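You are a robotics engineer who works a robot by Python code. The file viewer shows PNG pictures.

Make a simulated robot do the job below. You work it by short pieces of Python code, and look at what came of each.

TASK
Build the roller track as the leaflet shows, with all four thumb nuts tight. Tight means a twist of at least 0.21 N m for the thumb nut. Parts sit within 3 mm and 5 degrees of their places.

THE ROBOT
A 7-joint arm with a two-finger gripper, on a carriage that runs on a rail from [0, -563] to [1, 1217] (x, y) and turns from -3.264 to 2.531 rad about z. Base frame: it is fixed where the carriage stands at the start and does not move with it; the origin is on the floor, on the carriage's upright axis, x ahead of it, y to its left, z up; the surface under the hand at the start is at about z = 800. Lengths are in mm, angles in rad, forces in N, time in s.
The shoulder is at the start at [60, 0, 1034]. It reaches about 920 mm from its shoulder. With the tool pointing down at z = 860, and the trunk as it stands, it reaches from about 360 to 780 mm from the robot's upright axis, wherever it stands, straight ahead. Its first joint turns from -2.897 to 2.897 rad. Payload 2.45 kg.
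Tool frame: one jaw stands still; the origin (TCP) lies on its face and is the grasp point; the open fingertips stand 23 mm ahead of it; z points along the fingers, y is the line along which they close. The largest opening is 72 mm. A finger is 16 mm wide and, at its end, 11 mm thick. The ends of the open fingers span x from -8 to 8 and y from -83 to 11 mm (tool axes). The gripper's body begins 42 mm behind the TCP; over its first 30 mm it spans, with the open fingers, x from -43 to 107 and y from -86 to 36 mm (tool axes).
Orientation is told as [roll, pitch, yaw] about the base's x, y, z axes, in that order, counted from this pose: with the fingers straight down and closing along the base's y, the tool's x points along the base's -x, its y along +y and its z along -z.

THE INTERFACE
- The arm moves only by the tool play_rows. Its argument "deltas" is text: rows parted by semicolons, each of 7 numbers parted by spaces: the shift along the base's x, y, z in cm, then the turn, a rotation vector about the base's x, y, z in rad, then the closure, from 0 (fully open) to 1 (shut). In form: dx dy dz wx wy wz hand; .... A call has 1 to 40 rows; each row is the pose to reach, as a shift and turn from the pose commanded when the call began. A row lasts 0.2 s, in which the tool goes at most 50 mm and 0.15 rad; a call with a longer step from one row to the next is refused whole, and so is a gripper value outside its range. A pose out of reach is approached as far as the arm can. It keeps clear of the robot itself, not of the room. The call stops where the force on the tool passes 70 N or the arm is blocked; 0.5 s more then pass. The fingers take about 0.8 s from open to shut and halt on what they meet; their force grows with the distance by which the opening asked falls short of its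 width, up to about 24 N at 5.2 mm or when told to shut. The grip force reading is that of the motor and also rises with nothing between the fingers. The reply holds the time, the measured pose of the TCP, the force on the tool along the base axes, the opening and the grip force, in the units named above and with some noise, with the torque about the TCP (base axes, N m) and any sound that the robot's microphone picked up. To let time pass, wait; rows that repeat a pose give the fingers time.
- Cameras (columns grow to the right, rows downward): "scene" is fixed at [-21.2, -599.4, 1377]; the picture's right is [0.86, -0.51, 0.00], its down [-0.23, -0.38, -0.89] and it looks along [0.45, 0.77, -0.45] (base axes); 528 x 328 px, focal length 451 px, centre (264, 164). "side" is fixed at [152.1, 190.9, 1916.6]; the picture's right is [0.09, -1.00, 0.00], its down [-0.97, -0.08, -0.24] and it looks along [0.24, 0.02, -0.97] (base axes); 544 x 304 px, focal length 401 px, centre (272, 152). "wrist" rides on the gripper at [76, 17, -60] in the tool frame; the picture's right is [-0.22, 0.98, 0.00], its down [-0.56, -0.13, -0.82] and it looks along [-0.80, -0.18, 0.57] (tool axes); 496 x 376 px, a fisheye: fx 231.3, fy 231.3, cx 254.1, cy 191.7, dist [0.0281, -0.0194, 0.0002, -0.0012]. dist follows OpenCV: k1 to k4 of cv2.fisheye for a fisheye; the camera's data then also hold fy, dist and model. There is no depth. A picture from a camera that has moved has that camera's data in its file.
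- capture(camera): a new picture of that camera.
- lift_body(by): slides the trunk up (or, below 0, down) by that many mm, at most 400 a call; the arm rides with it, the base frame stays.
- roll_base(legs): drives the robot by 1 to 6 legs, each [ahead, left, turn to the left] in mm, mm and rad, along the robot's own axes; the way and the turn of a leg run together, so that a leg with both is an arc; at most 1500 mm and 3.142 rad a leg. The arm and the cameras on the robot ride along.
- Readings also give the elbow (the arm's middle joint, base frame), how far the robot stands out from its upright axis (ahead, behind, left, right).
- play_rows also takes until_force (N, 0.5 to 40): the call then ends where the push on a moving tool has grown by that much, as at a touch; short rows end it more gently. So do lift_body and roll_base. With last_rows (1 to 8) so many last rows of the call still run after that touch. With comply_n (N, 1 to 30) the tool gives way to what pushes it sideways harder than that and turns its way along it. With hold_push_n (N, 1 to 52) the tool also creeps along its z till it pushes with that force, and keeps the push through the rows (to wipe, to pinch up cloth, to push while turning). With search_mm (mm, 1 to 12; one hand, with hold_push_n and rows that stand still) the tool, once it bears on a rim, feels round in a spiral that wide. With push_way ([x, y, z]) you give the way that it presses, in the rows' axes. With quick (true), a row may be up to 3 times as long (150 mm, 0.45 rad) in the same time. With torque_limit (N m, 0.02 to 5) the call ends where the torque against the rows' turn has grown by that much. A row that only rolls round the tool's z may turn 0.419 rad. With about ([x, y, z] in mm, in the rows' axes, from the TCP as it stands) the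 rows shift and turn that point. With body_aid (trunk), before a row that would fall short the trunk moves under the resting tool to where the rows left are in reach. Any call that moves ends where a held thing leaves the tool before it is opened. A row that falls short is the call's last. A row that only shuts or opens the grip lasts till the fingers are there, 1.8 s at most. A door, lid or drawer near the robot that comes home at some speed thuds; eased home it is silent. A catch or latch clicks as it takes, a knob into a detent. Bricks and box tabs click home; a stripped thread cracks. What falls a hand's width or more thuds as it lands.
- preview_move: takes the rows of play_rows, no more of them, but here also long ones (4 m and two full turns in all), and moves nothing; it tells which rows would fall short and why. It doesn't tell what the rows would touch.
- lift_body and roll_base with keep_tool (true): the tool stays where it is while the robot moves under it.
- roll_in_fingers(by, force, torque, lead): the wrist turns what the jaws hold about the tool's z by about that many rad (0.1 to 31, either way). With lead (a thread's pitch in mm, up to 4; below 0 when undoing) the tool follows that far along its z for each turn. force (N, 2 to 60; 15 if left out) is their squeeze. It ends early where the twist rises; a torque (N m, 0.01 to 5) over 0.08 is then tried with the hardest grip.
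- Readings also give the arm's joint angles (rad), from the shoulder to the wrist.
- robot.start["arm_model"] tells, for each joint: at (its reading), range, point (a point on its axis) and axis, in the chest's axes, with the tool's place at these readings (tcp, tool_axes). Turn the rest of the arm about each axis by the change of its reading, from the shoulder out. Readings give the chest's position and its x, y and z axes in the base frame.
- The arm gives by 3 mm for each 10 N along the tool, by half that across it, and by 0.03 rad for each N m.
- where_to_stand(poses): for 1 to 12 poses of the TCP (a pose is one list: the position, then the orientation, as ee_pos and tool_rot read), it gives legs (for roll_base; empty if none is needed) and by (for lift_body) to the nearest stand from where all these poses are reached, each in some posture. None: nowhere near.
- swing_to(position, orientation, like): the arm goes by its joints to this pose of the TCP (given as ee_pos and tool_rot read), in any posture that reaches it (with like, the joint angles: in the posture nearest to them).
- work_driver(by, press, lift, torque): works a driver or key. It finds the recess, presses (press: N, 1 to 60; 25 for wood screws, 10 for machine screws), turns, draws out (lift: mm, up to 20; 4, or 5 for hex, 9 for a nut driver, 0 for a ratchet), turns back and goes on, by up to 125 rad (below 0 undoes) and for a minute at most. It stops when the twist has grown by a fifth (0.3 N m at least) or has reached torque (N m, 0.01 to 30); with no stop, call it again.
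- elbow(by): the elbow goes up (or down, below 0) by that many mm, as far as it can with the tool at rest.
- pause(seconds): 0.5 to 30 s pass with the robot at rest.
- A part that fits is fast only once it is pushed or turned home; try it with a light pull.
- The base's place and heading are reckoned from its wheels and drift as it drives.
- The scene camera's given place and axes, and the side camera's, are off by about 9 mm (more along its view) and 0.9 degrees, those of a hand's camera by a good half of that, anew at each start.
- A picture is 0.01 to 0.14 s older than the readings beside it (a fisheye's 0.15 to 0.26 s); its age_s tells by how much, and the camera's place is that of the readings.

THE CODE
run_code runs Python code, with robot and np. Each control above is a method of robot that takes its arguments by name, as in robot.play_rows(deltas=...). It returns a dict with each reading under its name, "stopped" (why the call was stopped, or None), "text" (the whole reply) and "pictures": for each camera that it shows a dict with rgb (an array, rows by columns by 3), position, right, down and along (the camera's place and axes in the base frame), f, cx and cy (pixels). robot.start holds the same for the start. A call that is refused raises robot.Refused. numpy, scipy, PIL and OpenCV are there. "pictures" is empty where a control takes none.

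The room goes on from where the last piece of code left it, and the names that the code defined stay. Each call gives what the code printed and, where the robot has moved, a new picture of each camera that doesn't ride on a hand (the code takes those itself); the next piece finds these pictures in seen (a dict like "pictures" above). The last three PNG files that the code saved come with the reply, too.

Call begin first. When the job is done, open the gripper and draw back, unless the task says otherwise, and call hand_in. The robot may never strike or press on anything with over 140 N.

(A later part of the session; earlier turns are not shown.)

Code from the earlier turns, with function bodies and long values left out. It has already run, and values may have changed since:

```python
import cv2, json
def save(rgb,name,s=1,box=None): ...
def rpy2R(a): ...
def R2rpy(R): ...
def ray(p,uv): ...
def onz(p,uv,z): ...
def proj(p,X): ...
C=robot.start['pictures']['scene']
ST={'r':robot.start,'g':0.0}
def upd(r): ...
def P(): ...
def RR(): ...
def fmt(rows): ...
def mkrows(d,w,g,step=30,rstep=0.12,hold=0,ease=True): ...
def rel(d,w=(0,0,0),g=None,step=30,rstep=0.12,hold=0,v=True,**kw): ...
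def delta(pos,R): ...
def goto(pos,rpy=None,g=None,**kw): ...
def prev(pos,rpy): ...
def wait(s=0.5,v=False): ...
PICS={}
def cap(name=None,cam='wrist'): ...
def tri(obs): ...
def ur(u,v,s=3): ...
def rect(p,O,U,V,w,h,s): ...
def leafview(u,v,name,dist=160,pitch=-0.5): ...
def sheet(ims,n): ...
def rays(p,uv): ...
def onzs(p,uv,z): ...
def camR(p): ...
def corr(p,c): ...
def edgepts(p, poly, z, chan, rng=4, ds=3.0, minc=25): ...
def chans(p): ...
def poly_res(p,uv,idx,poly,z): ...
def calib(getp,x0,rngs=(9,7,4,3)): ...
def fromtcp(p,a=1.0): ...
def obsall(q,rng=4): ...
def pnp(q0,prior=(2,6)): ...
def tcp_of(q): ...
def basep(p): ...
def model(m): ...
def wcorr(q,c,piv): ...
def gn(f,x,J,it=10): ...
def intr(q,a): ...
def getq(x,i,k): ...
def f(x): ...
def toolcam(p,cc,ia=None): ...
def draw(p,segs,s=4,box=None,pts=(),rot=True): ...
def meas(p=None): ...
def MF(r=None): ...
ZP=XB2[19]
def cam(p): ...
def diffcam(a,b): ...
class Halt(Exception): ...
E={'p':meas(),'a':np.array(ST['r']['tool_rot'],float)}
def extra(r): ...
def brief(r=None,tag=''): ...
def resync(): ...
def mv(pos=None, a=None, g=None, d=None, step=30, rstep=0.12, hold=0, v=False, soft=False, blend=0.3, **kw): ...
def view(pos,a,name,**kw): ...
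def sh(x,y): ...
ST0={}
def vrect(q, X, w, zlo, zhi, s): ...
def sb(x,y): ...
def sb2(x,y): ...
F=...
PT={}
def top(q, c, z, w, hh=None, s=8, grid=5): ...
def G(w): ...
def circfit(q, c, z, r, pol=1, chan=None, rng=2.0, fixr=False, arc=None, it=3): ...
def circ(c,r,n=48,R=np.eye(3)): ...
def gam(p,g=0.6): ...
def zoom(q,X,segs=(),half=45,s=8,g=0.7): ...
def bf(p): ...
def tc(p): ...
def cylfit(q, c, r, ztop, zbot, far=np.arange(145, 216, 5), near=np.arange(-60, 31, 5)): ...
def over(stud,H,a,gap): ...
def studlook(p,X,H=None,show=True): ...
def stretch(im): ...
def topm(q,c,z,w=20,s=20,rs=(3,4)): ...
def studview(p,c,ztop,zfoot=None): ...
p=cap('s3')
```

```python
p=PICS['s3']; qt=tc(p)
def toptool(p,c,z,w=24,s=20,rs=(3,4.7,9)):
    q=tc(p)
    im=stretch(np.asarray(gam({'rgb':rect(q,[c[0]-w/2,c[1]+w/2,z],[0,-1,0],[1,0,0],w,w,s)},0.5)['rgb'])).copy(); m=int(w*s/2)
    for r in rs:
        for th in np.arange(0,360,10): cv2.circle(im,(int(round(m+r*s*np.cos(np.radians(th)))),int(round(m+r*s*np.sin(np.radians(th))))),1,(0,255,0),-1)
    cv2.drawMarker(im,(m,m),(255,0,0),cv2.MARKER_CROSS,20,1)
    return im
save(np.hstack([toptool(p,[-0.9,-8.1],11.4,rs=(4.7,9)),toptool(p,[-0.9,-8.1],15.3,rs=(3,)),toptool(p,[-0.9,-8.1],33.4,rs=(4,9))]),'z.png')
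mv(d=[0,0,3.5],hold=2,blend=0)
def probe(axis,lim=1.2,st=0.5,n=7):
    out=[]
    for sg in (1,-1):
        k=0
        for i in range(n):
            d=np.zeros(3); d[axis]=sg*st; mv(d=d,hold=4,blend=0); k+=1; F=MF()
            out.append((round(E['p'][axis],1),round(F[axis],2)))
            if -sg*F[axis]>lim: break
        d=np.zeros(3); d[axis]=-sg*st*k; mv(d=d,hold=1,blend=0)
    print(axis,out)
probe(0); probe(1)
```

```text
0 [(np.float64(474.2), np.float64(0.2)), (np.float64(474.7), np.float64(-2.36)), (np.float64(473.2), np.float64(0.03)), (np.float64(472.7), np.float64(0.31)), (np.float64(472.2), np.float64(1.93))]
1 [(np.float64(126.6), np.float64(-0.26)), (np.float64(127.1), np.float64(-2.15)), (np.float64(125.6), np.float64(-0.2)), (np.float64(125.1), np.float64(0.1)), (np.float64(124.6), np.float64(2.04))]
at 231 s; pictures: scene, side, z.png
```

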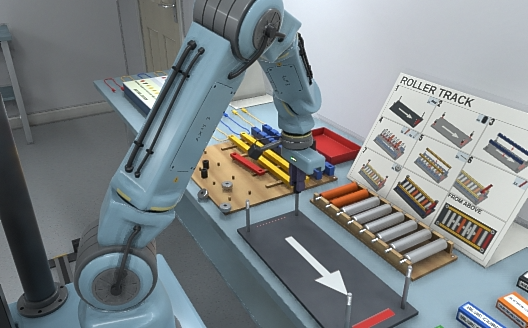

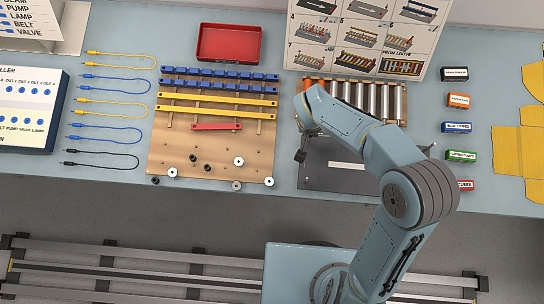

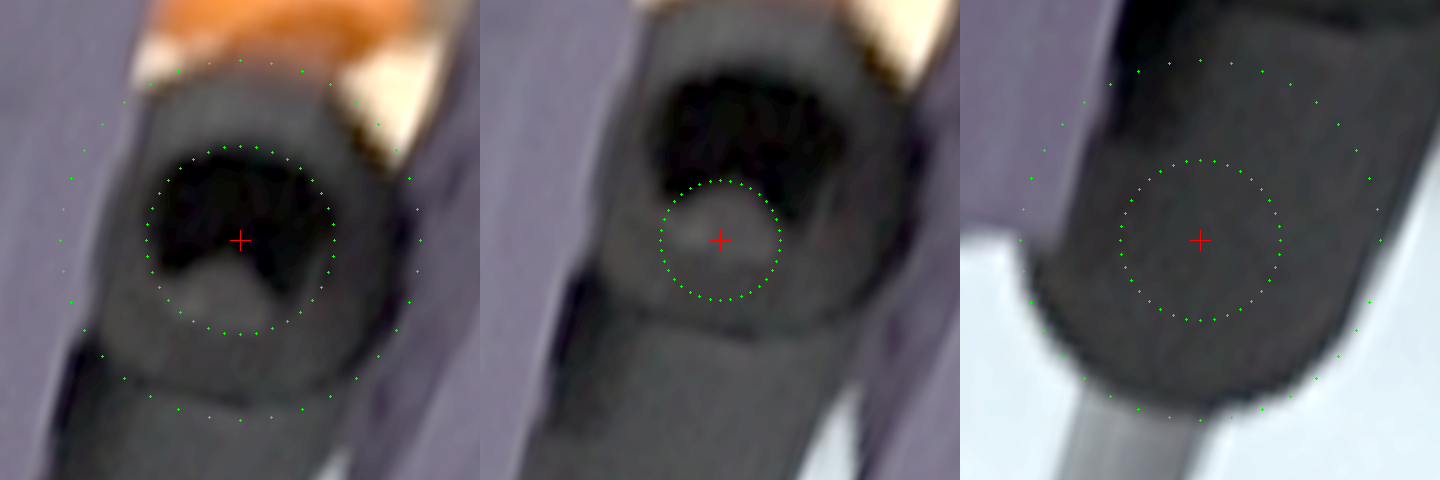

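```python
mv(d=[-0.3,-0.25,0],hold=1,blend=0)
r=mv(d=[0,0,-10],step=1,until_force=4,blend=0,v=True)
wait(0.5,True)
```

```text
t 233.3 pos [473.9, 126.8, 896.4] est [473.4 125.9 895.7] rot [-0.004, 0.003, 0.003] F [-0.4, -0.3, 0.3] T [0.0, 0.0, 0.0] w 16.8 gf 16.3
 t 233.8 pos [473.8, 126.8, 896.5] est [473.4 125.9 895.7] rot [-0.004, 0.003, 0.003] F [0.22, -0.16, 0.02] T [0.03, 0.0, -0.01] w 16.8 gf 15.7
at 234 s; pictures: scene, side
```

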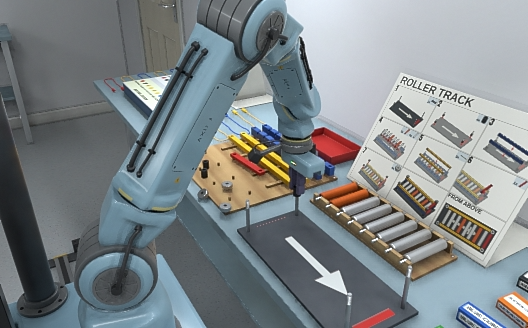

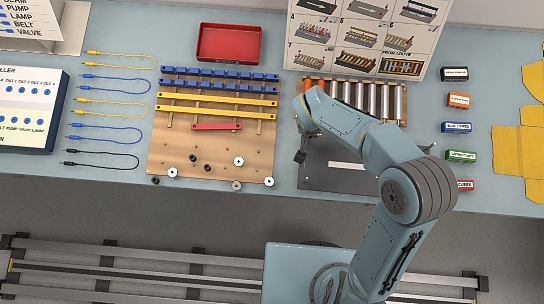

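```python
def down(zt,seg=10,uf=4,step=2,k=0.2):
    while E['p'][2]>zt+0.05:
        dz=max(zt-E['p'][2],-seg); pe=E['p'].copy()
        r=mv(d=[0,0,dz],step=step,until_force=uf,blend=0)
        st=r['stopped']
        if st: E['p'][:2]=pe[:2]
        wait(0.5); F=MF(); print('z %.1f'%E['p'][2],P(),F,ST['r']['torque'],'STOP' if st else '')
        if st: return False
        if np.hypot(F[0],F[1])>0.7: mv(d=[F[0]*k+0.1*np.sign(F[0])*(abs(F[0])>0.5),F[1]*k+0.1*np.sign(F[1])*(abs(F[1])>0.5),0],blend=0)
    return True
down(850)
p=cap('s4'); save(np.rot90(p['rgb'],2),'z.png',2)
```

```text
z 885.7 [473.6 125.1 886.4] [ 0.13 -0.12 -0.02] [-0.02, -0.01, -0.02] 
z 875.7 [474.  127.1 875.7] [-0.17 -0.17 -0.06] [0.0, -0.03, 0.03] 
z 865.7 [473.7 125.6 865.6] [ 0.2  -0.2  -0.07] [-0.01, 0.01, 0.0] 
z 855.7 [473.  126.7 855.2] [ 0.61  0.1  -0.24] [0.02, 0.02, -0.03] 
z 850.0 [472.6 126.5 850.6] [-0.01 -0.06 -0.11] [-0.01, -0.01, 0.04]
at 243 s; pictures: scene, side, z.png
```

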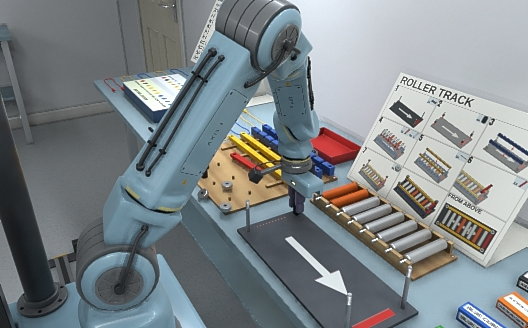

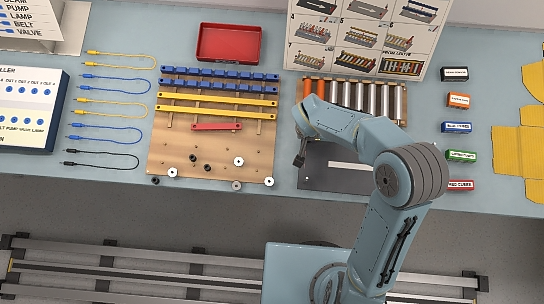

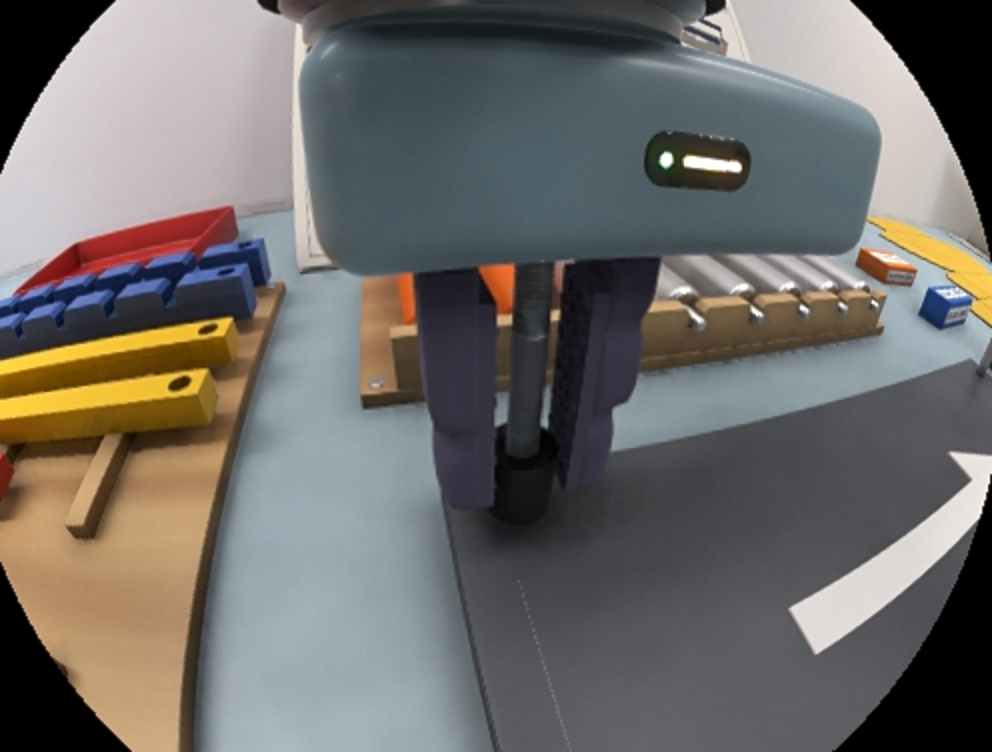

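```python
r=mv(d=[0,0,-7.5],step=0.7,until_force=2.5,blend=0,v=True); wait(0.5,True)
mv(d=[0,0,0.7],blend=0)
mv(g=G(30),hold=3,blend=0,v=True); mv(d=[0,2.5,0],hold=2,blend=0,v=True)
p=cap('s5')
mv(pos=[None,None,935],step=15); wait(0.5); p2=cap('s6')
save(np.hstack([zoom(cam(p),[474,118,830],[],70,6,0.8),zoom(cam(p2),[474,118,850],[(circ([474.5,118,ZP+22],9),(0,255,0))],70,6,0.8)]),'z.png')
```

```text
t 244.9 pos [473.6, 124.3, 846.5] est [473.7 124.7 845.9] rot [-0.004, 0.003, 0.003] F [1.0, -0.5, 1.0] T [-0.03, 0.02, -0.03] w 16.8 gf 16.4
    stopped in row 7: the force on the tool changed by as much as was asked; the commanded pose now lies on the row's line, as far along as the tool got
 t 245.4 pos [473.6, 124.3, 846.5] est [473.7 124.7 845.9] rot [-0.004, 0.003, 0.003] F [0.11, -0.38, 1.19] T [0.03, -0.01, 0.02] w 16.8 gf 16.3
 t 247.2 pos [473.0, 126.5, 847.4] est [473.7 124.7 846.6] rot [-0.004, 0.003, 0.003] F [-0.12, -0.1, 0.06] T [-0.01, -0.02, 0.02] w 30.9 gf 0.1
 t 247.9 pos [473.5, 127.9, 846.5] est [473.7 127.2 846.6] rot [-0.004, 0.003, 0.003] F [-0.53, -0.29, 0.79] T [-0.04, -0.01, 0.02] w 30.9 gf 0.1
at 250 s; pictures: scene, side, z.png
```

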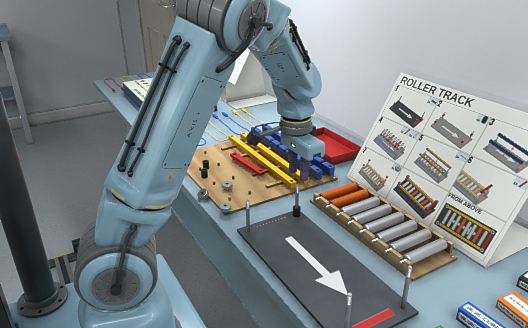

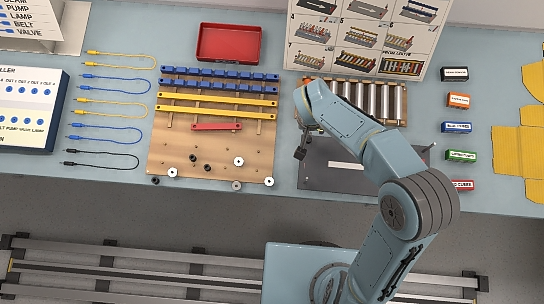

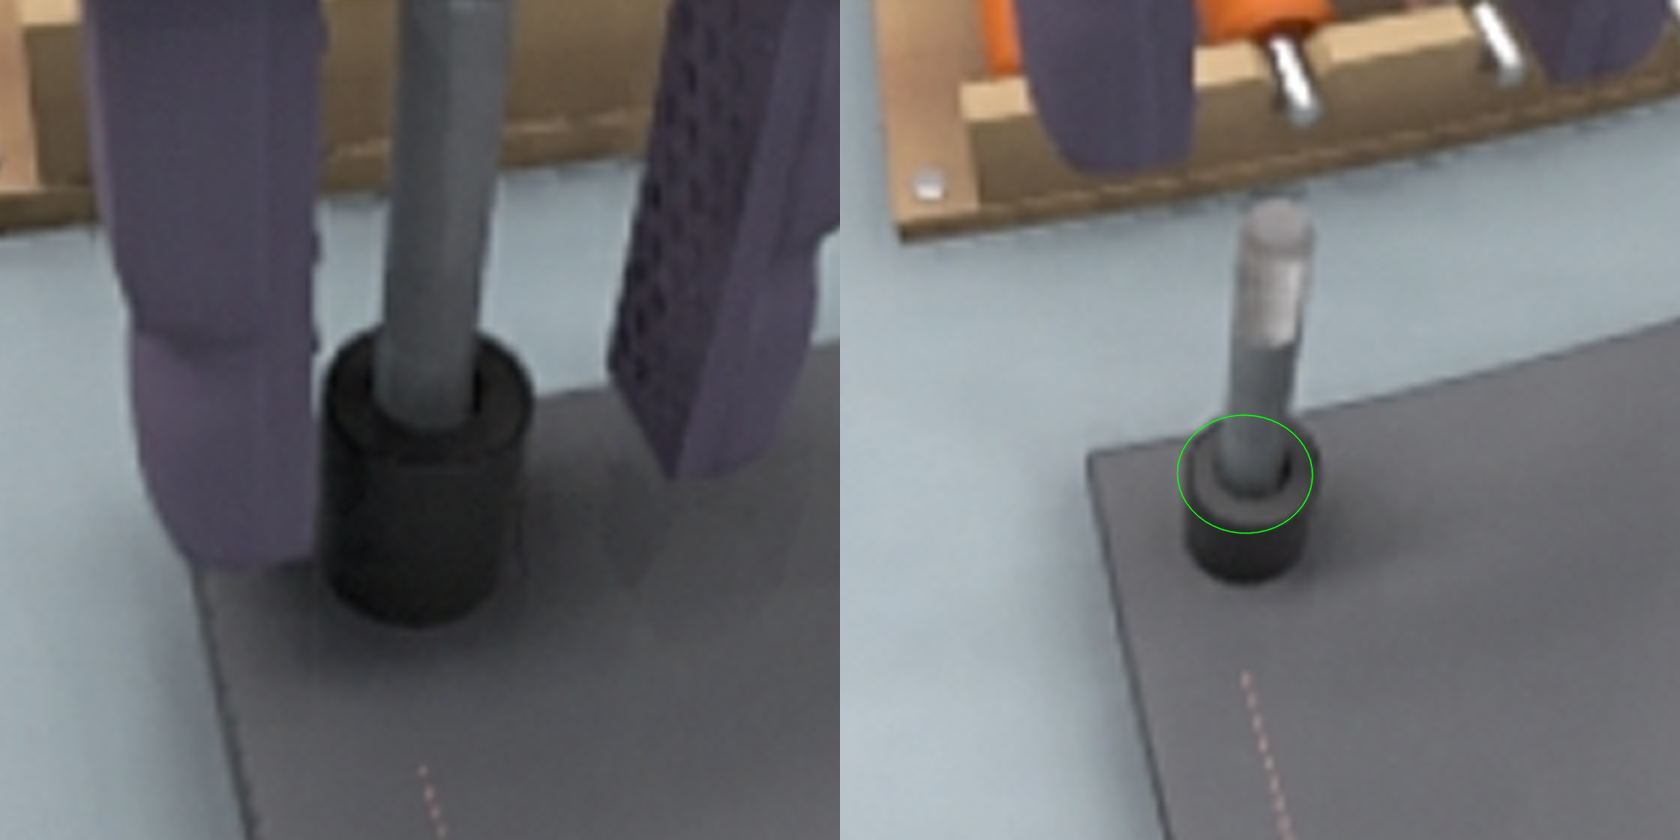

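```python
def pick_spacer(X,tag,depth=10):
    mv(pos=[None,None,max(E['p'][2],945)]); mv([X[0],X[1]+11,945],[0,0,0],g=G(32))
    p=view([X[0],X[1]+11,X[2]+23+12],[0,0,0],tag+'a'); q=cam(p)
    c,r,e=circfit(q,X,X[2],4.7,rng=2.5); c2,r2,e2=circfit(q,c,X[2],9,arc=np.arange(-80,81,6),rng=1.2); print(c,r,e,c2,r2,e2)
    assert abs(r-4.65)<0.4 and abs(r2-9)<0.5 and np.linalg.norm(c-c2)<1
    im1=zoom(q,X,[(circ(c,r),(0,255,0)),(circ(c2,9),(255,0,0)),(circ(c2-[0,0,22],9),(255,255,0))],50,6)
    c=(c+c2)/2
    t=np.array([c[0],c[1]+9+0.8,c[2]-depth+23]); d=t-bf(p)[0]
    mv(d=[d[0],d[1],0],hold=1); r=mv(d=[0,0,d[2]],step=5,until_force=4)
    assert not r['stopped']
    mv(g=G(10),hold=5,v=True)
    p=cap(tag+'b'); zt=bf(p)[0][2]-c[2]; zt=0.5*(zt+23-depth)
    mv(d=[0,0,10],step=5); mv(pos=[None,None,960]); wait(0.5)
    p=cap(tag+'c'); a,b,e1,e2=cylfit(tc(p),[-0.5,-8.2],9,zt,zt+22); ci,r,e=circfit(tc(p),a,zt,4.6); print(a,b,e1,e2,ci,r)
    H=np.array([(a[0]+b[0])/2,-8.1,zt+22])
    im2=zoom(tc(p),ci,[(circ(ci,r),(0,255,0)),(circ(H-[0,0,22],9),(255,0,0)),(circ(H,9),(255,255,0))],50,6)
    save(np.hstack([im1,im2]),'pk.png'); return H
def hover(k,H,a=(0,0,0),gap=24):
    t=over(ST0[k],H,a,gap)
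    mv(pos=[t[0],t[1],max(t[2]+3,E['p'][2])],a=a); p=view(t,a,'hov')
    t,R=bf(p); hb=t+R@H; print('held',hb)
    save(studview(p,hb,ST0[k][2]),'hv.png'); return hb
H=pick_spacer(PT['sp3'],'sp3'); print(H); hb=hover('NL',H)
```

```text
[372.52 395.85 832.27] 4.139455953498702 0.20410715216849074 [367.77 392.6  832.27] 15.388550796584719 0.31220832503219675
Traceback (most recent call last):
  File "code39", line 24, in <module>
    H=pick_spacer(PT['sp3'],'sp3'); print(H); hb=hover('NL',H)
  File "code39", line 6, in pick_spacer
    assert abs(r-4.65)<0.4 and abs(r2-9)<0.5 and np.linalg.norm(c-c2)<1
           ^^^^^^^^^^^^^^^^^^^^^^^^^^^^^^^^^^^^^^^^^^^^^^^^^^^^^^^^^^^^
AssertionError
at 255 s; pictures: scene, side
```

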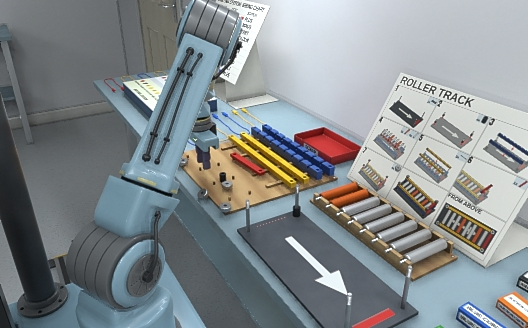

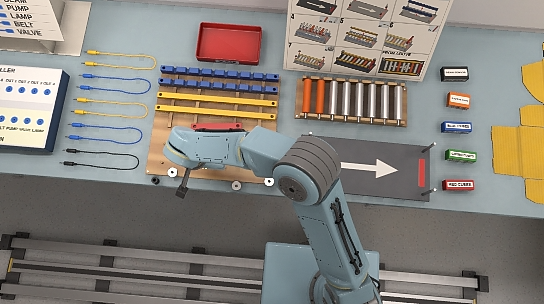

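```python
X=PT['sp3']; q=cam(PICS['sp3a']); print(bf(PICS['sp3a'])[0])
save(np.hstack([zoom(q,X,[(circ(X,4.7),(0,255,0)),(circ(X,9),(255,0,0)),(circ(X-[0,0,22],9),(255,255,0))],50,6),topm(gam(q),X,X[2],30,20,(4.7,9))]),'z.png')
for k in ['sp3']:
    print(tri([(cam(PICS[n]),u) for n,u in F[k]])) if isinstance(F,dict) else None
```

```text
[369.21 409.86 867.66]
(array([370.01, 396.95, 832.27]), array([0.61, 0.61]))
at 255 s; pictures: z.png
```

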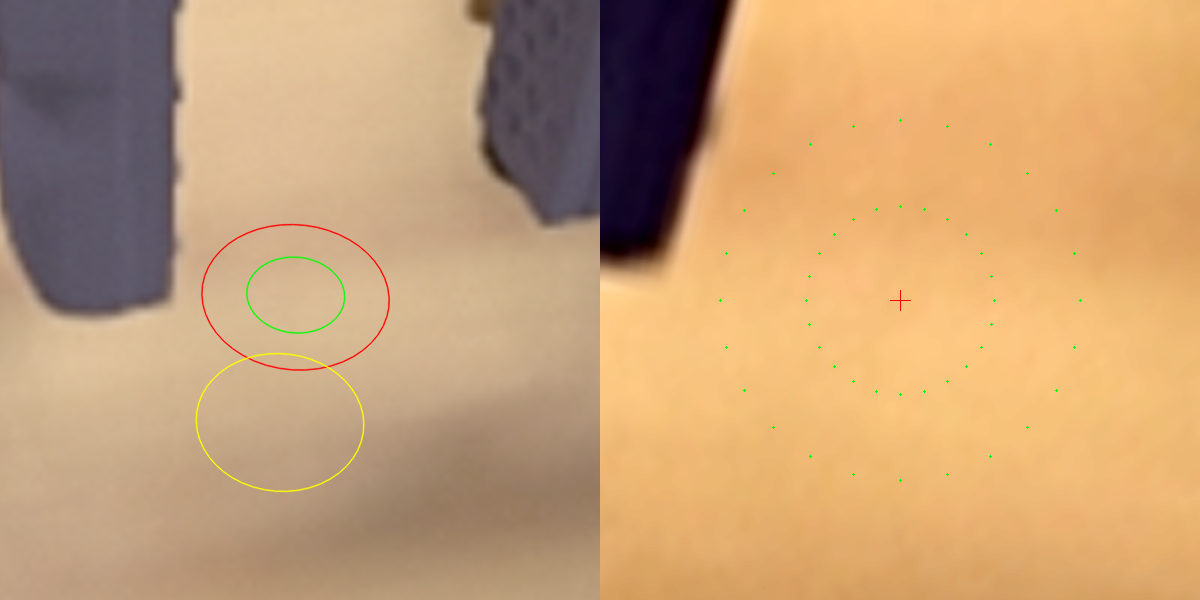

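```python
p0=PICS['sp3a']
print(ST['r']['text'])
p=view([380,400,930],[0,0.3,0],'pc0',g=0,v=True)
save(np.vstack([np.rot90(p0['rgb'][:280],2),np.rot90(p['rgb'][:280],2)]),'z.png',2.6)
sc=robot.capture(camera='scene')['pictures']['scene']
save(np.hstack([C['rgb'][130:230,150:320],sc['rgb'][130:230,150:320]]),'y.png',5)
```

```text
time_s: 255.1
ee_pos: [369.6, 409.6, 868.2]
tool_rot: [0.003, -0.003, 0.002]
force: [-0.3, 0.3, -0.7]
mean force: [-0.02, -0.37, -0.2]
torque: [0.0, 0.0, 0.0]
gripper_width: 31.4
grip_force: 0.0
joint angles: [-0.461, 0.682, 0.681, 1.768, -0.817, 1.031, 1.107]
elbow: [299.6, 144.7, 1227.2]
trunk travel left (down, up): [-416.0, 174.0]
robot x, y, heading: [-1.8, -0.7, 0.001]
stands out: [432.0, 228.0, 1427.0, 773.0]
chest position: [0.5, -0.3, 932.3]
chest axes: [[1.0, 0.0, 0.0], [0.0, 1.0, 0.0], [0.0, 0.0, 1.0]]
 t 256.3 pos [379.9, 401.5, 929.3] est [380.  400.4 929.8] rot [-0.001, 0.304, 0.0] F [-0.8, -0.1, -0.1] T [-0.04, 0.0, 0.02] w 71.6 gf 0.1
at 257 s; pictures: scene, side, z.png, y.png
```

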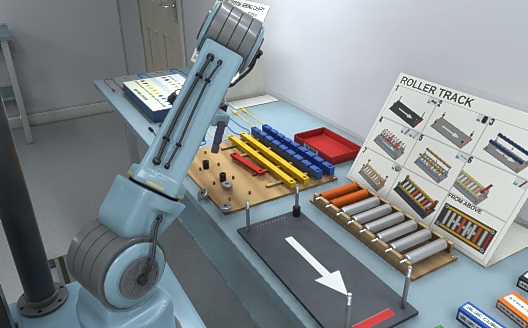

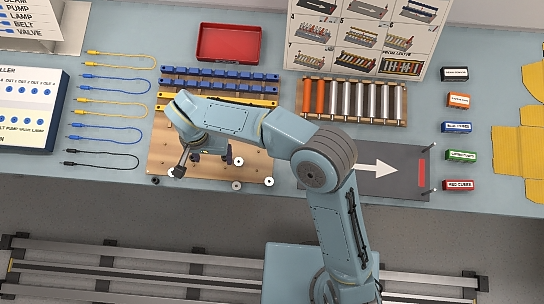

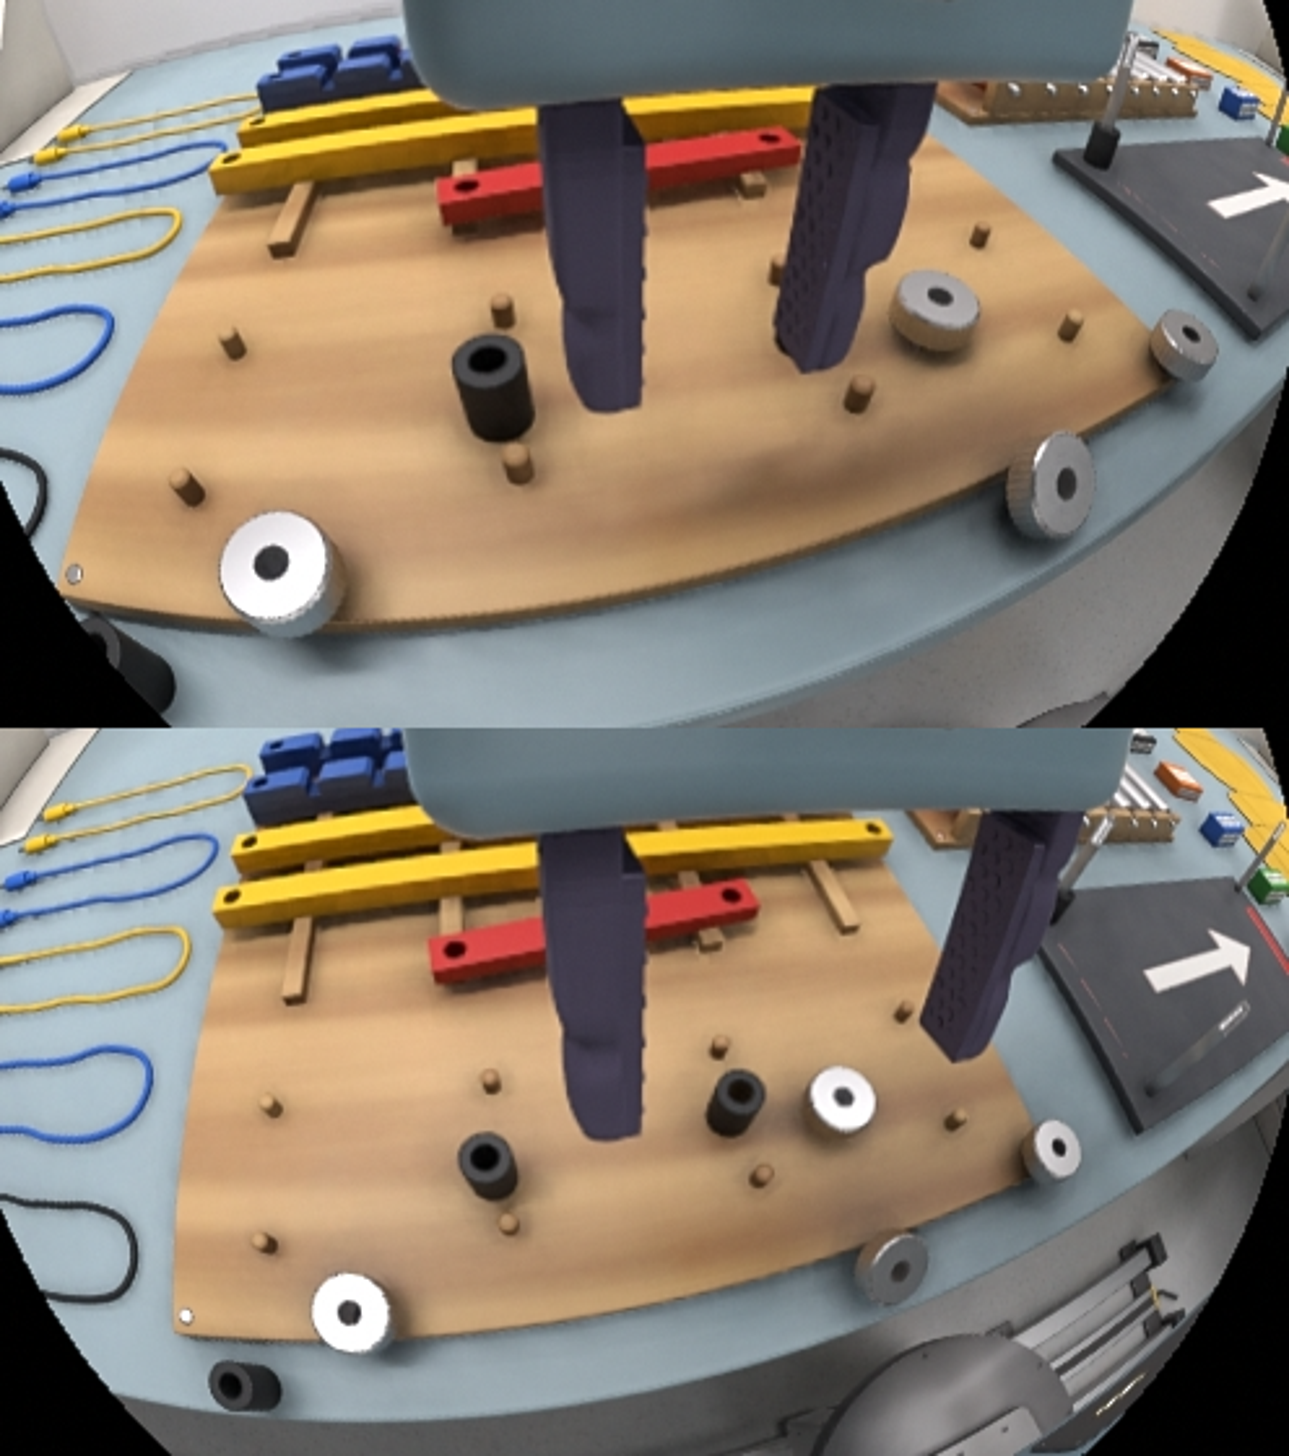

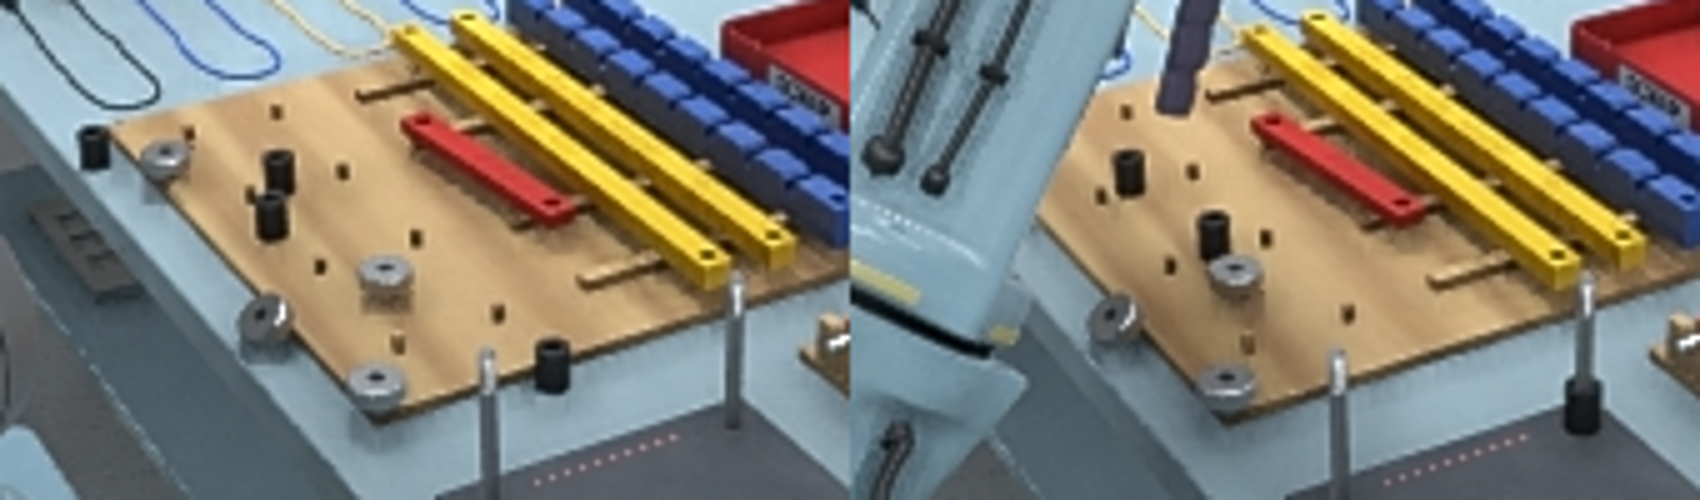

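```python
q=cam(PICS['pc0']); X=onz(q,(495.5-740/2.6,279.5-362/2.6),831.7); print(X)
PT['sp3']=X
H=pick_spacer(PT['sp3'],'sp3'); print(H); hb=hover('NL',H)
```

```text
[402.07 351.06 831.7 ]
[402.03 350.74 831.7 ] 4.56873645431617 0.10606858938296782 [401.75 350.99 831.7 ] 8.892359190626987 0.06447005365679637
 t 263.9 pos [401.7, 361.5, 846.2] est [401.4 362.  845.3] rot [-0.002, -0.002, 0.0] F [-0.01, 0.01, 0.54] T [0.01, 0.02, 0.01] w 16.9 gf 18.7
[ 0.9  -7.77 13.57] [ 0.38 -7.47 35.57] 0.1008316617909788 0.05907477576374731 [ 0.41 -7.66 13.57] 4.505514360807775
[ 0.64 -8.1  35.57]
held [349.29 120.51 913.86]
at 270 s; pictures: scene, side, pk.png, hv.png
```

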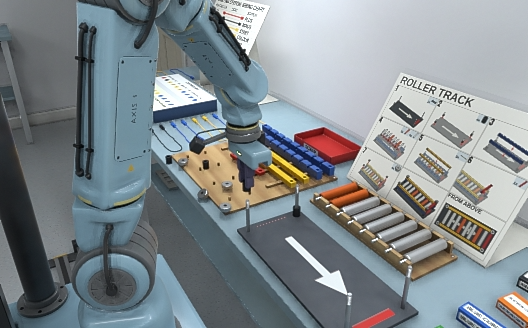

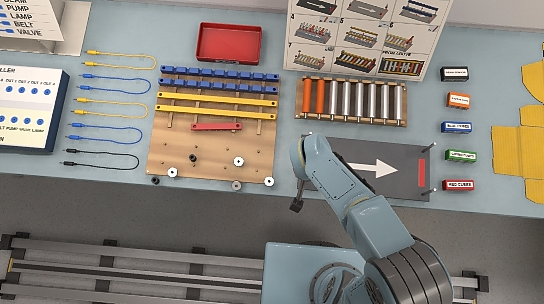

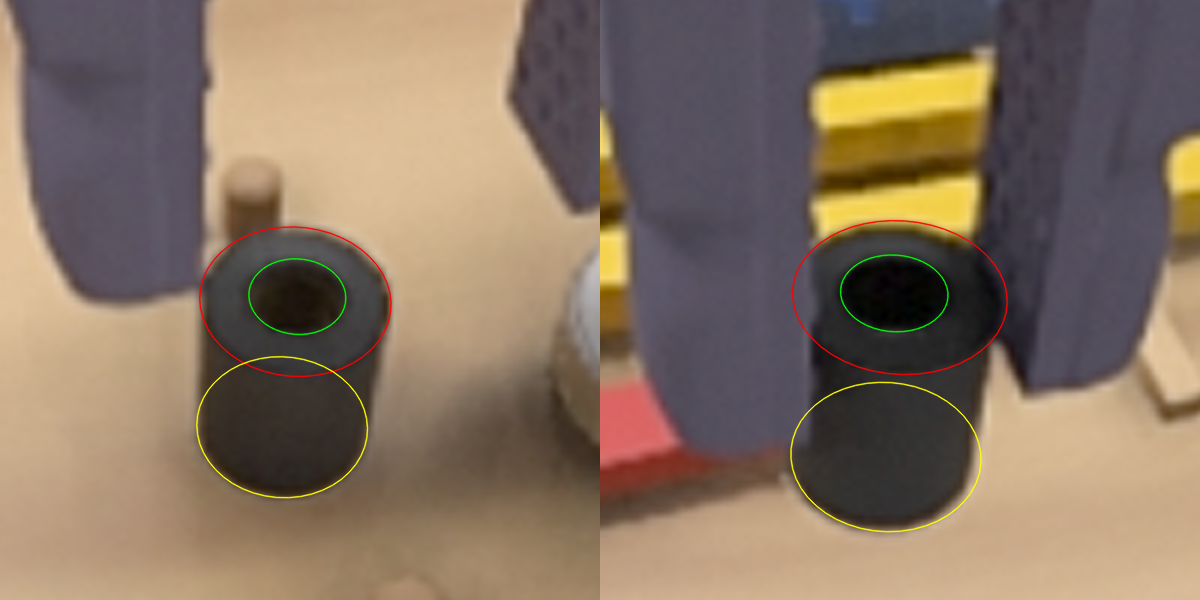

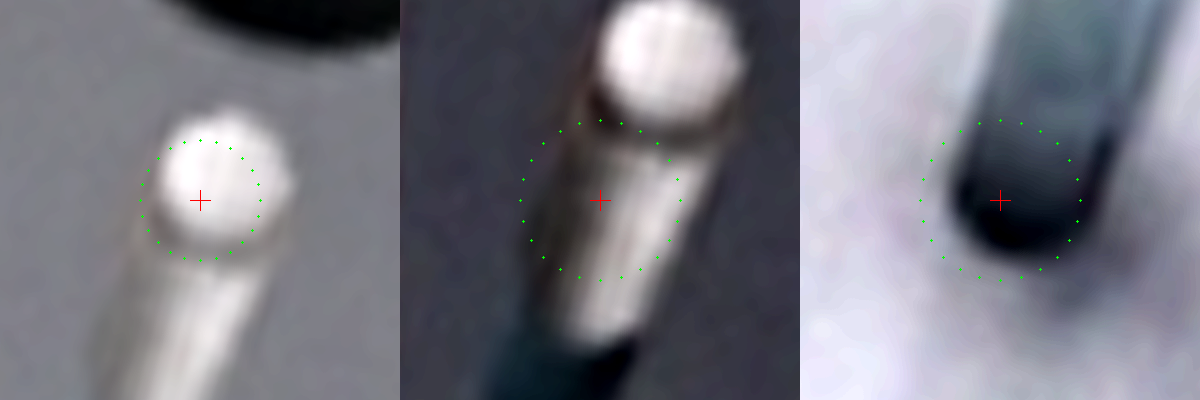

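```python
def centre(axis,lim=1.0,st=0.4,n=8,kk=5.0,v=True):
    # feel both walls along a base axis (or a given direction) and go to the middle
    u=np.zeros(3)
    if np.ndim(axis)==0: u[axis]=1
    else: u=np.array(axis,float)
    s=0; walls=[]; log=[]
    wait(0.6); f0=MF()@u
    for sg in (1,-1):
        w=None
        for i in range(n*(1 if sg==1 else 2)):
            mv(d=u*sg*st,hold=4,blend=0); s+=sg*st; f=MF()@u; log.append('%.1f:%.1f'%(s,f))
            if -sg*f>lim: w=s+f/kk; break
        walls.append(w)
        if sg==1 and w is not None:
            back=min(s,w)-s-st; mv(d=u*back,blend=0); s+=back
    if None in walls:
        mv(d=-u*s,hold=1,blend=0); print('no wall',walls,log); return None
    c=np.mean(walls); mv(d=u*(c-s),hold=1,blend=0)
    if v: print('axis',axis,'walls',np.round(walls,2),'centre %.2f'%c)
    return c
def put_spacer(k,H,dxy):
    zt=ST0[k][2]
    mv(d=[dxy[0],dxy[1],zt+4+H[2]-E['p'][2]],step=6,blend=0,hold=1)
    r=mv(d=[0,0,-14],step=1,until_force=3,blend=0)
    if r['stopped']: return False
    centre(0); centre(1)
    if not down(zt-42+2.0): return False
    return rel_spacer(k)
def rel_spacer(k):
    mv(g=G(30),hold=3,blend=0,v=True); mv(d=[0,2.5,0],hold=2,blend=0)
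    mv(pos=[None,None,945],step=15); wait(0.5); p2=cap('sd'+k); X=ST0[k]
    save(zoom(cam(p2),[X[0],X[1],850],[(circ([X[0],X[1],ZP+22],9),(0,255,0))],70,5,0.8),'z.png'); return True
print(put_spacer('NL',H,[0.75,-1.65]))
```

```text
t 272.6 pos [350.4, 128.4, 925.7] est [350.2 127.9 925.8] rot [-0.002, -0.002, 0.0] F [-0.4, -0.3, -0.9] T [-0.01, -0.04, 0.0] w 16.9 gf 18.8
    stopped in row 5: the force on the tool changed by as much as was asked; the commanded pose now lies on the row's line, as far along as the tool got
False
at 273 s; pictures: scene, side
```

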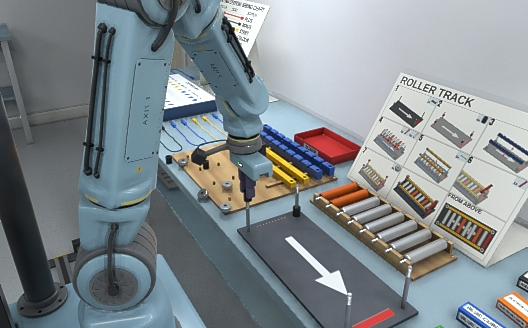

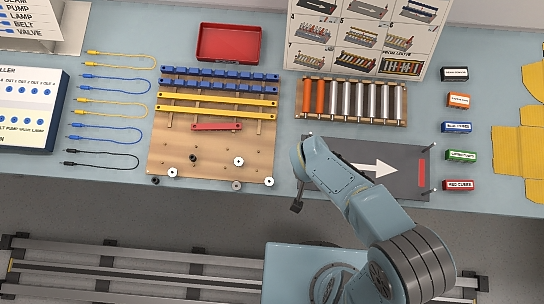

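```python
wait(0.5,True); p=cap('m1'); 
mv(d=[0,0,22],step=8,blend=0); wait(0.6); p2=cap('m2')
zb=H[2]
save(np.vstack([np.hstack([toptool(p,H[:2],zb,rs=(4,9)),toptool(p,H[:2],zb+18,rs=(4,)),toptool(p,H[:2],zb+79.5,rs=(4,))]),np.hstack([toptool(p2,H[:2],zb,rs=(4,9)),toptool(p2,H[:2],zb+22,rs=(3,)),toptool(p2,H[:2],zb+22+79.5,rs=(4,))])]),'z.png')
print(bf(p)[0],bf(p2)[0],bf(PICS['hov'])[0])
```

```text
t 273.1 pos [350.7, 128.2, 925.8] est [350.2 127.9 925.8] rot [-0.001, -0.002, 0.0] F [-1.09, 0.51, 0.29] T [0.02, 0.08, 0.01] w 16.9 gf 18.7
[351.05 127.61 926.09] [351.24 126.39 946.9 ] [349.85 128.69 949.42]
at 275 s; pictures: scene, side, z.png
```

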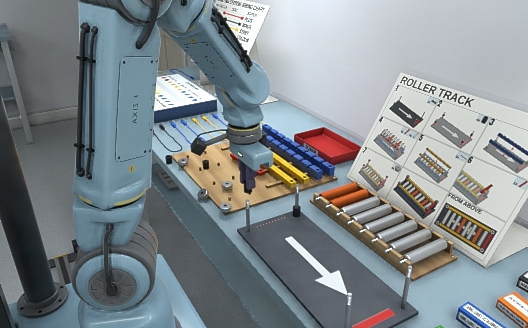

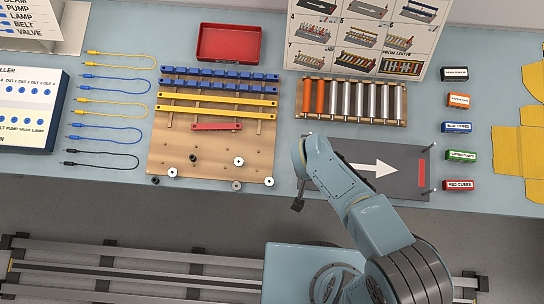

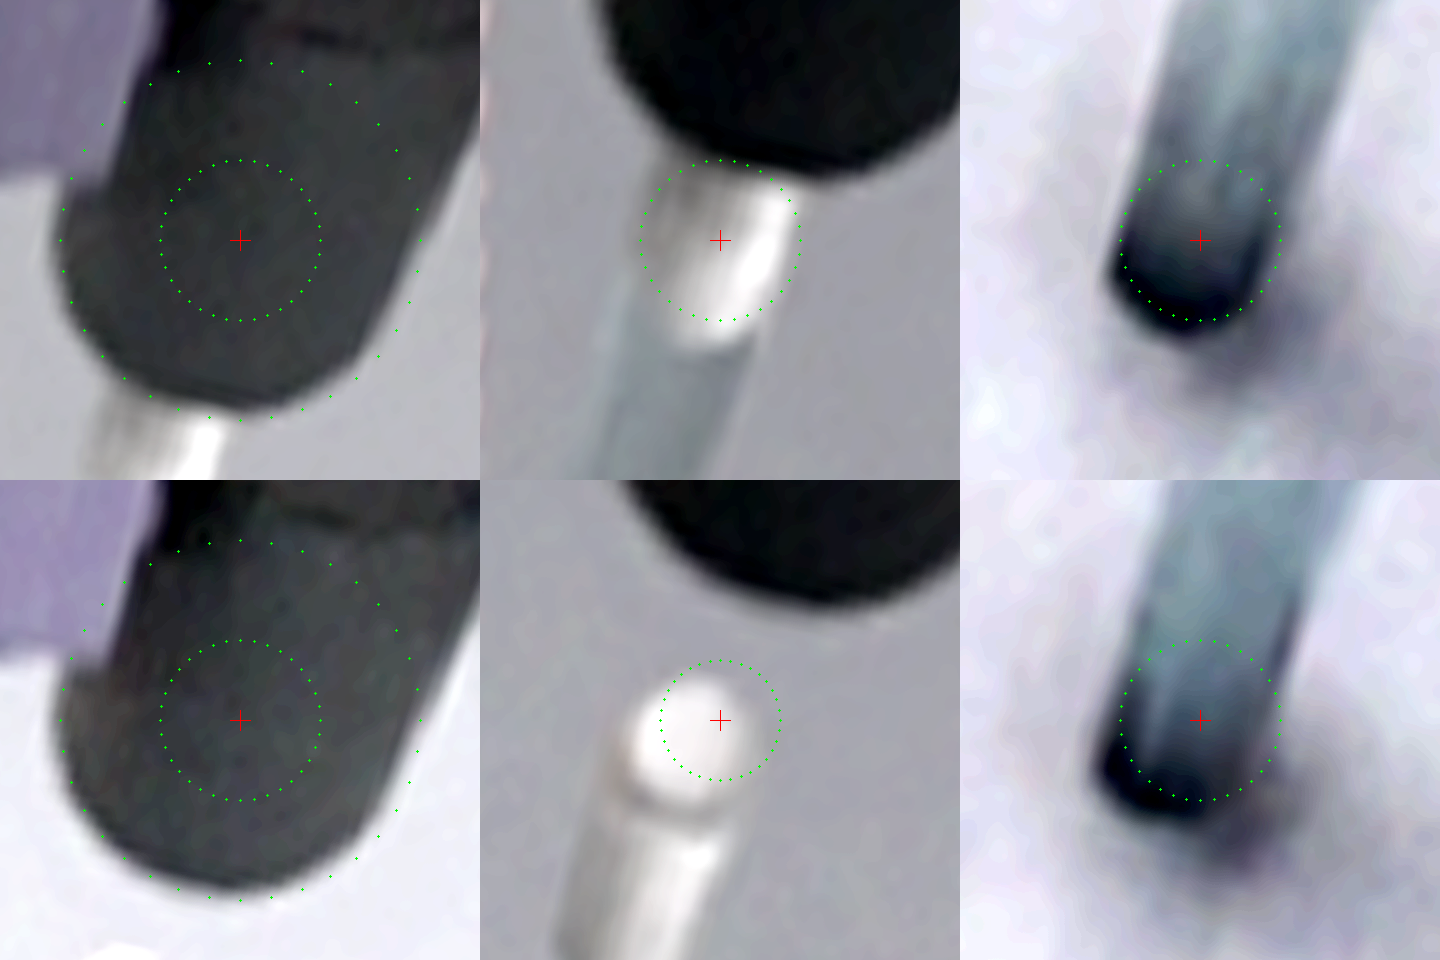

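```python
def feel_down(zt,fmax=4.0,maxit=25,v=True):
    # go down to zt; at a touch follow the side force, else try a small spiral
    flat=0; base=None
    sp=[(0.5,0),(0,0.5),(-0.5,0),(0,-0.5),(0.8,0.8),(-0.8,0.8),(-0.8,-0.8),(0.8,-0.8),(1.4,0),(0,1.4),(-1.4,0),(0,-1.4)]
    for it in range(maxit):
        pe=E['p'].copy()
        if pe[2]<=zt+0.05: return True
        r=mv(d=[0,0,max(zt-pe[2],-14)],step=1,until_force=3,blend=0) if True else None
        if not r['stopped']:
            continue
        E['p'][:2]=pe[:2]; n=0
        while n<5:
            mv(d=[0,0,-0.6],hold=4,blend=0); n+=1; F=MF()
            if F[2]>fmax or np.hypot(F[0],F[1])>2: break
        if v: print('  touch z %.1f'%P()[2],F,ST['r']['torque'])
        lat=np.hypot(F[0],F[1])
        if np.linalg.norm(F)<1.5: continue
        mv(d=[0,0,F[2]*0.3+1.2],blend=0)
        if lat>0.7:
            mv(d=np.r_[F[:2]/lat*min(0.3+lat*0.15,0.8),0],blend=0); flat=0; base=None
        else:
            if base is None: base=E['p'][:2].copy()
            if flat>=len(sp): return False
            t=base+sp[flat]; flat+=1; mv(pos=[t[0],t[1],None],blend=0)
    return False
_brief=brief
QUIET=[False]
def brief(r=None,tag=''):
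    r=r or ST['r']
    e=[l for l in extra(r) if 'changed by as much as was asked' not in l]
    print(tag,'t',r.get('time_s'),'pos',r['ee_pos'],'est',np.round(E['p'],1),'rot',r['tool_rot'],'F',r.get('mean force',r['force']),'T',r['torque'],'w',r['gripper_width'],'gf',r['grip_force'],'TOUCH' if r['stopped'] else '')
    if e: print('   ',' | '.join(e))
def put_spacer(k,H,dxy):
    zt=ST0[k][2]
    mv(d=[dxy[0],dxy[1],zt+5+H[2]-E['p'][2]],step=6,blend=0,hold=1)
    if not feel_down(zt-9+H[2]): return False
    centre(0); centre(1)
    if not feel_down(zt-24+H[2]): return False
    if not down(zt-42+2.5): return False
    return rel_spacer(k)
print(put_spacer('NL',H,[-1.2,0.2]))
```

```text
axis 0 walls [ 0.59 -1.13] centre -0.27
axis 1 walls [ 2.12 -0.75] centre 0.68
z 890.4 [350.  127.6 890.8] [ 0.12 -0.24  0.06] [0.03, 0.01, 0.0] 
z 880.4 [350.7 127.  881.1] [-0.05 -0.28 -0.19] [0.02, 0.01, -0.01] 
z 870.4 [349.1 127.2 869.1] [-0.21  0.28 -0.32] [0.03, -0.04, -0.02] 
z 860.4 [350.1 128.4 862. ] [ 0.05 -0.19 -0.08] [0.0, 0.02, -0.01] 
z 850.4 [348.9 127.  850.2] [ 0.03  0.04 -0.11] [-0.02, 0.05, 0.01] 
z 849.4 [350.1 126.8 849.5] [-0.57 -0.04  0.27] [-0.02, 0.01, 0.0] 
 t 319.3 pos [350.3, 126.9, 849.5] est [348.8 128.8 849.4] rot [-0.001, 0.006, 0.001] F [-0.09, 1.15, -0.02] T [0.05, 0.01, 0.0] w 30.1 gf 0.0 
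True
at 323 s; pictures: scene, side, z.png
```

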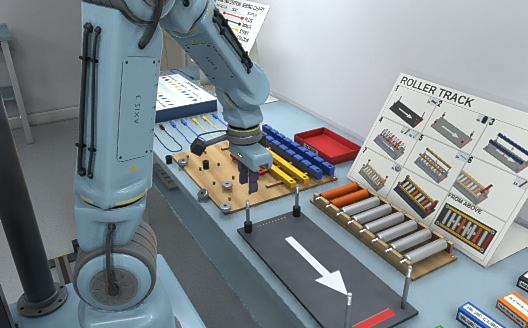

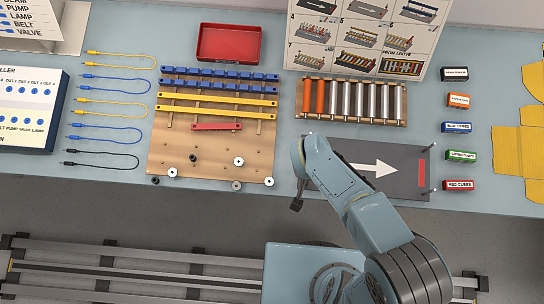

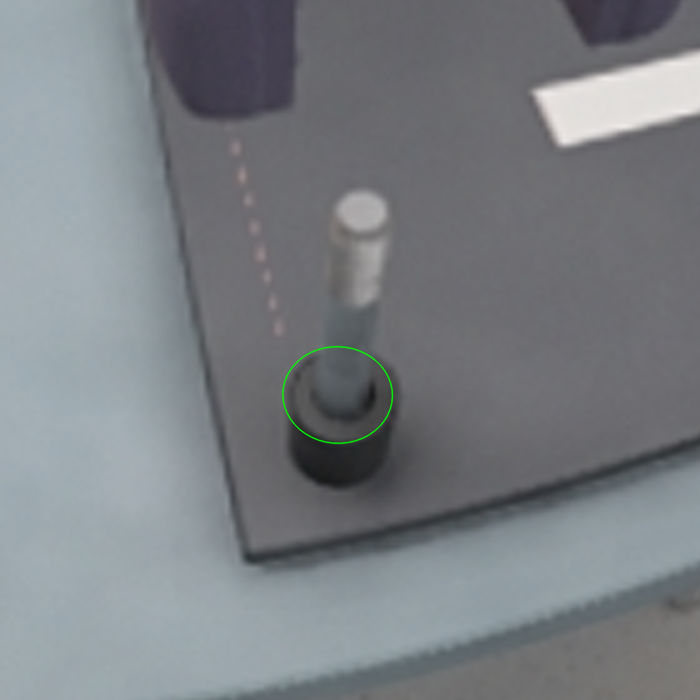

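```python
ST0['FR'][2]=899; ST0['NR'][2]=899.5
H=pick_spacer(PT['sp2'],'sp2',depth=9); print(H); hb=hover('FR',H)
```

```text
[395.31 441.25 831.52] 6.658796207980712 0.3994431344696565 [392.87 440.21 831.52] 9.03916453422007 0.0655877881830289
Traceback (most recent call last):
  File "code46", line 3, in <module>
    H=pick_spacer(PT['sp2'],'sp2',depth=9); print(H); hb=hover('FR',H)
  File "code39", line 6, in pick_spacer
    assert abs(r-4.65)<0.4 and abs(r2-9)<0.5 and np.linalg.norm(c-c2)<1
           ^^^^^^^^^^^^^^^^^^^^^^^^^^^^^^^^^^^^^^^^^^^^^^^^^^^^^^^^^^^^
AssertionError
at 327 s; pictures: scene, side
```

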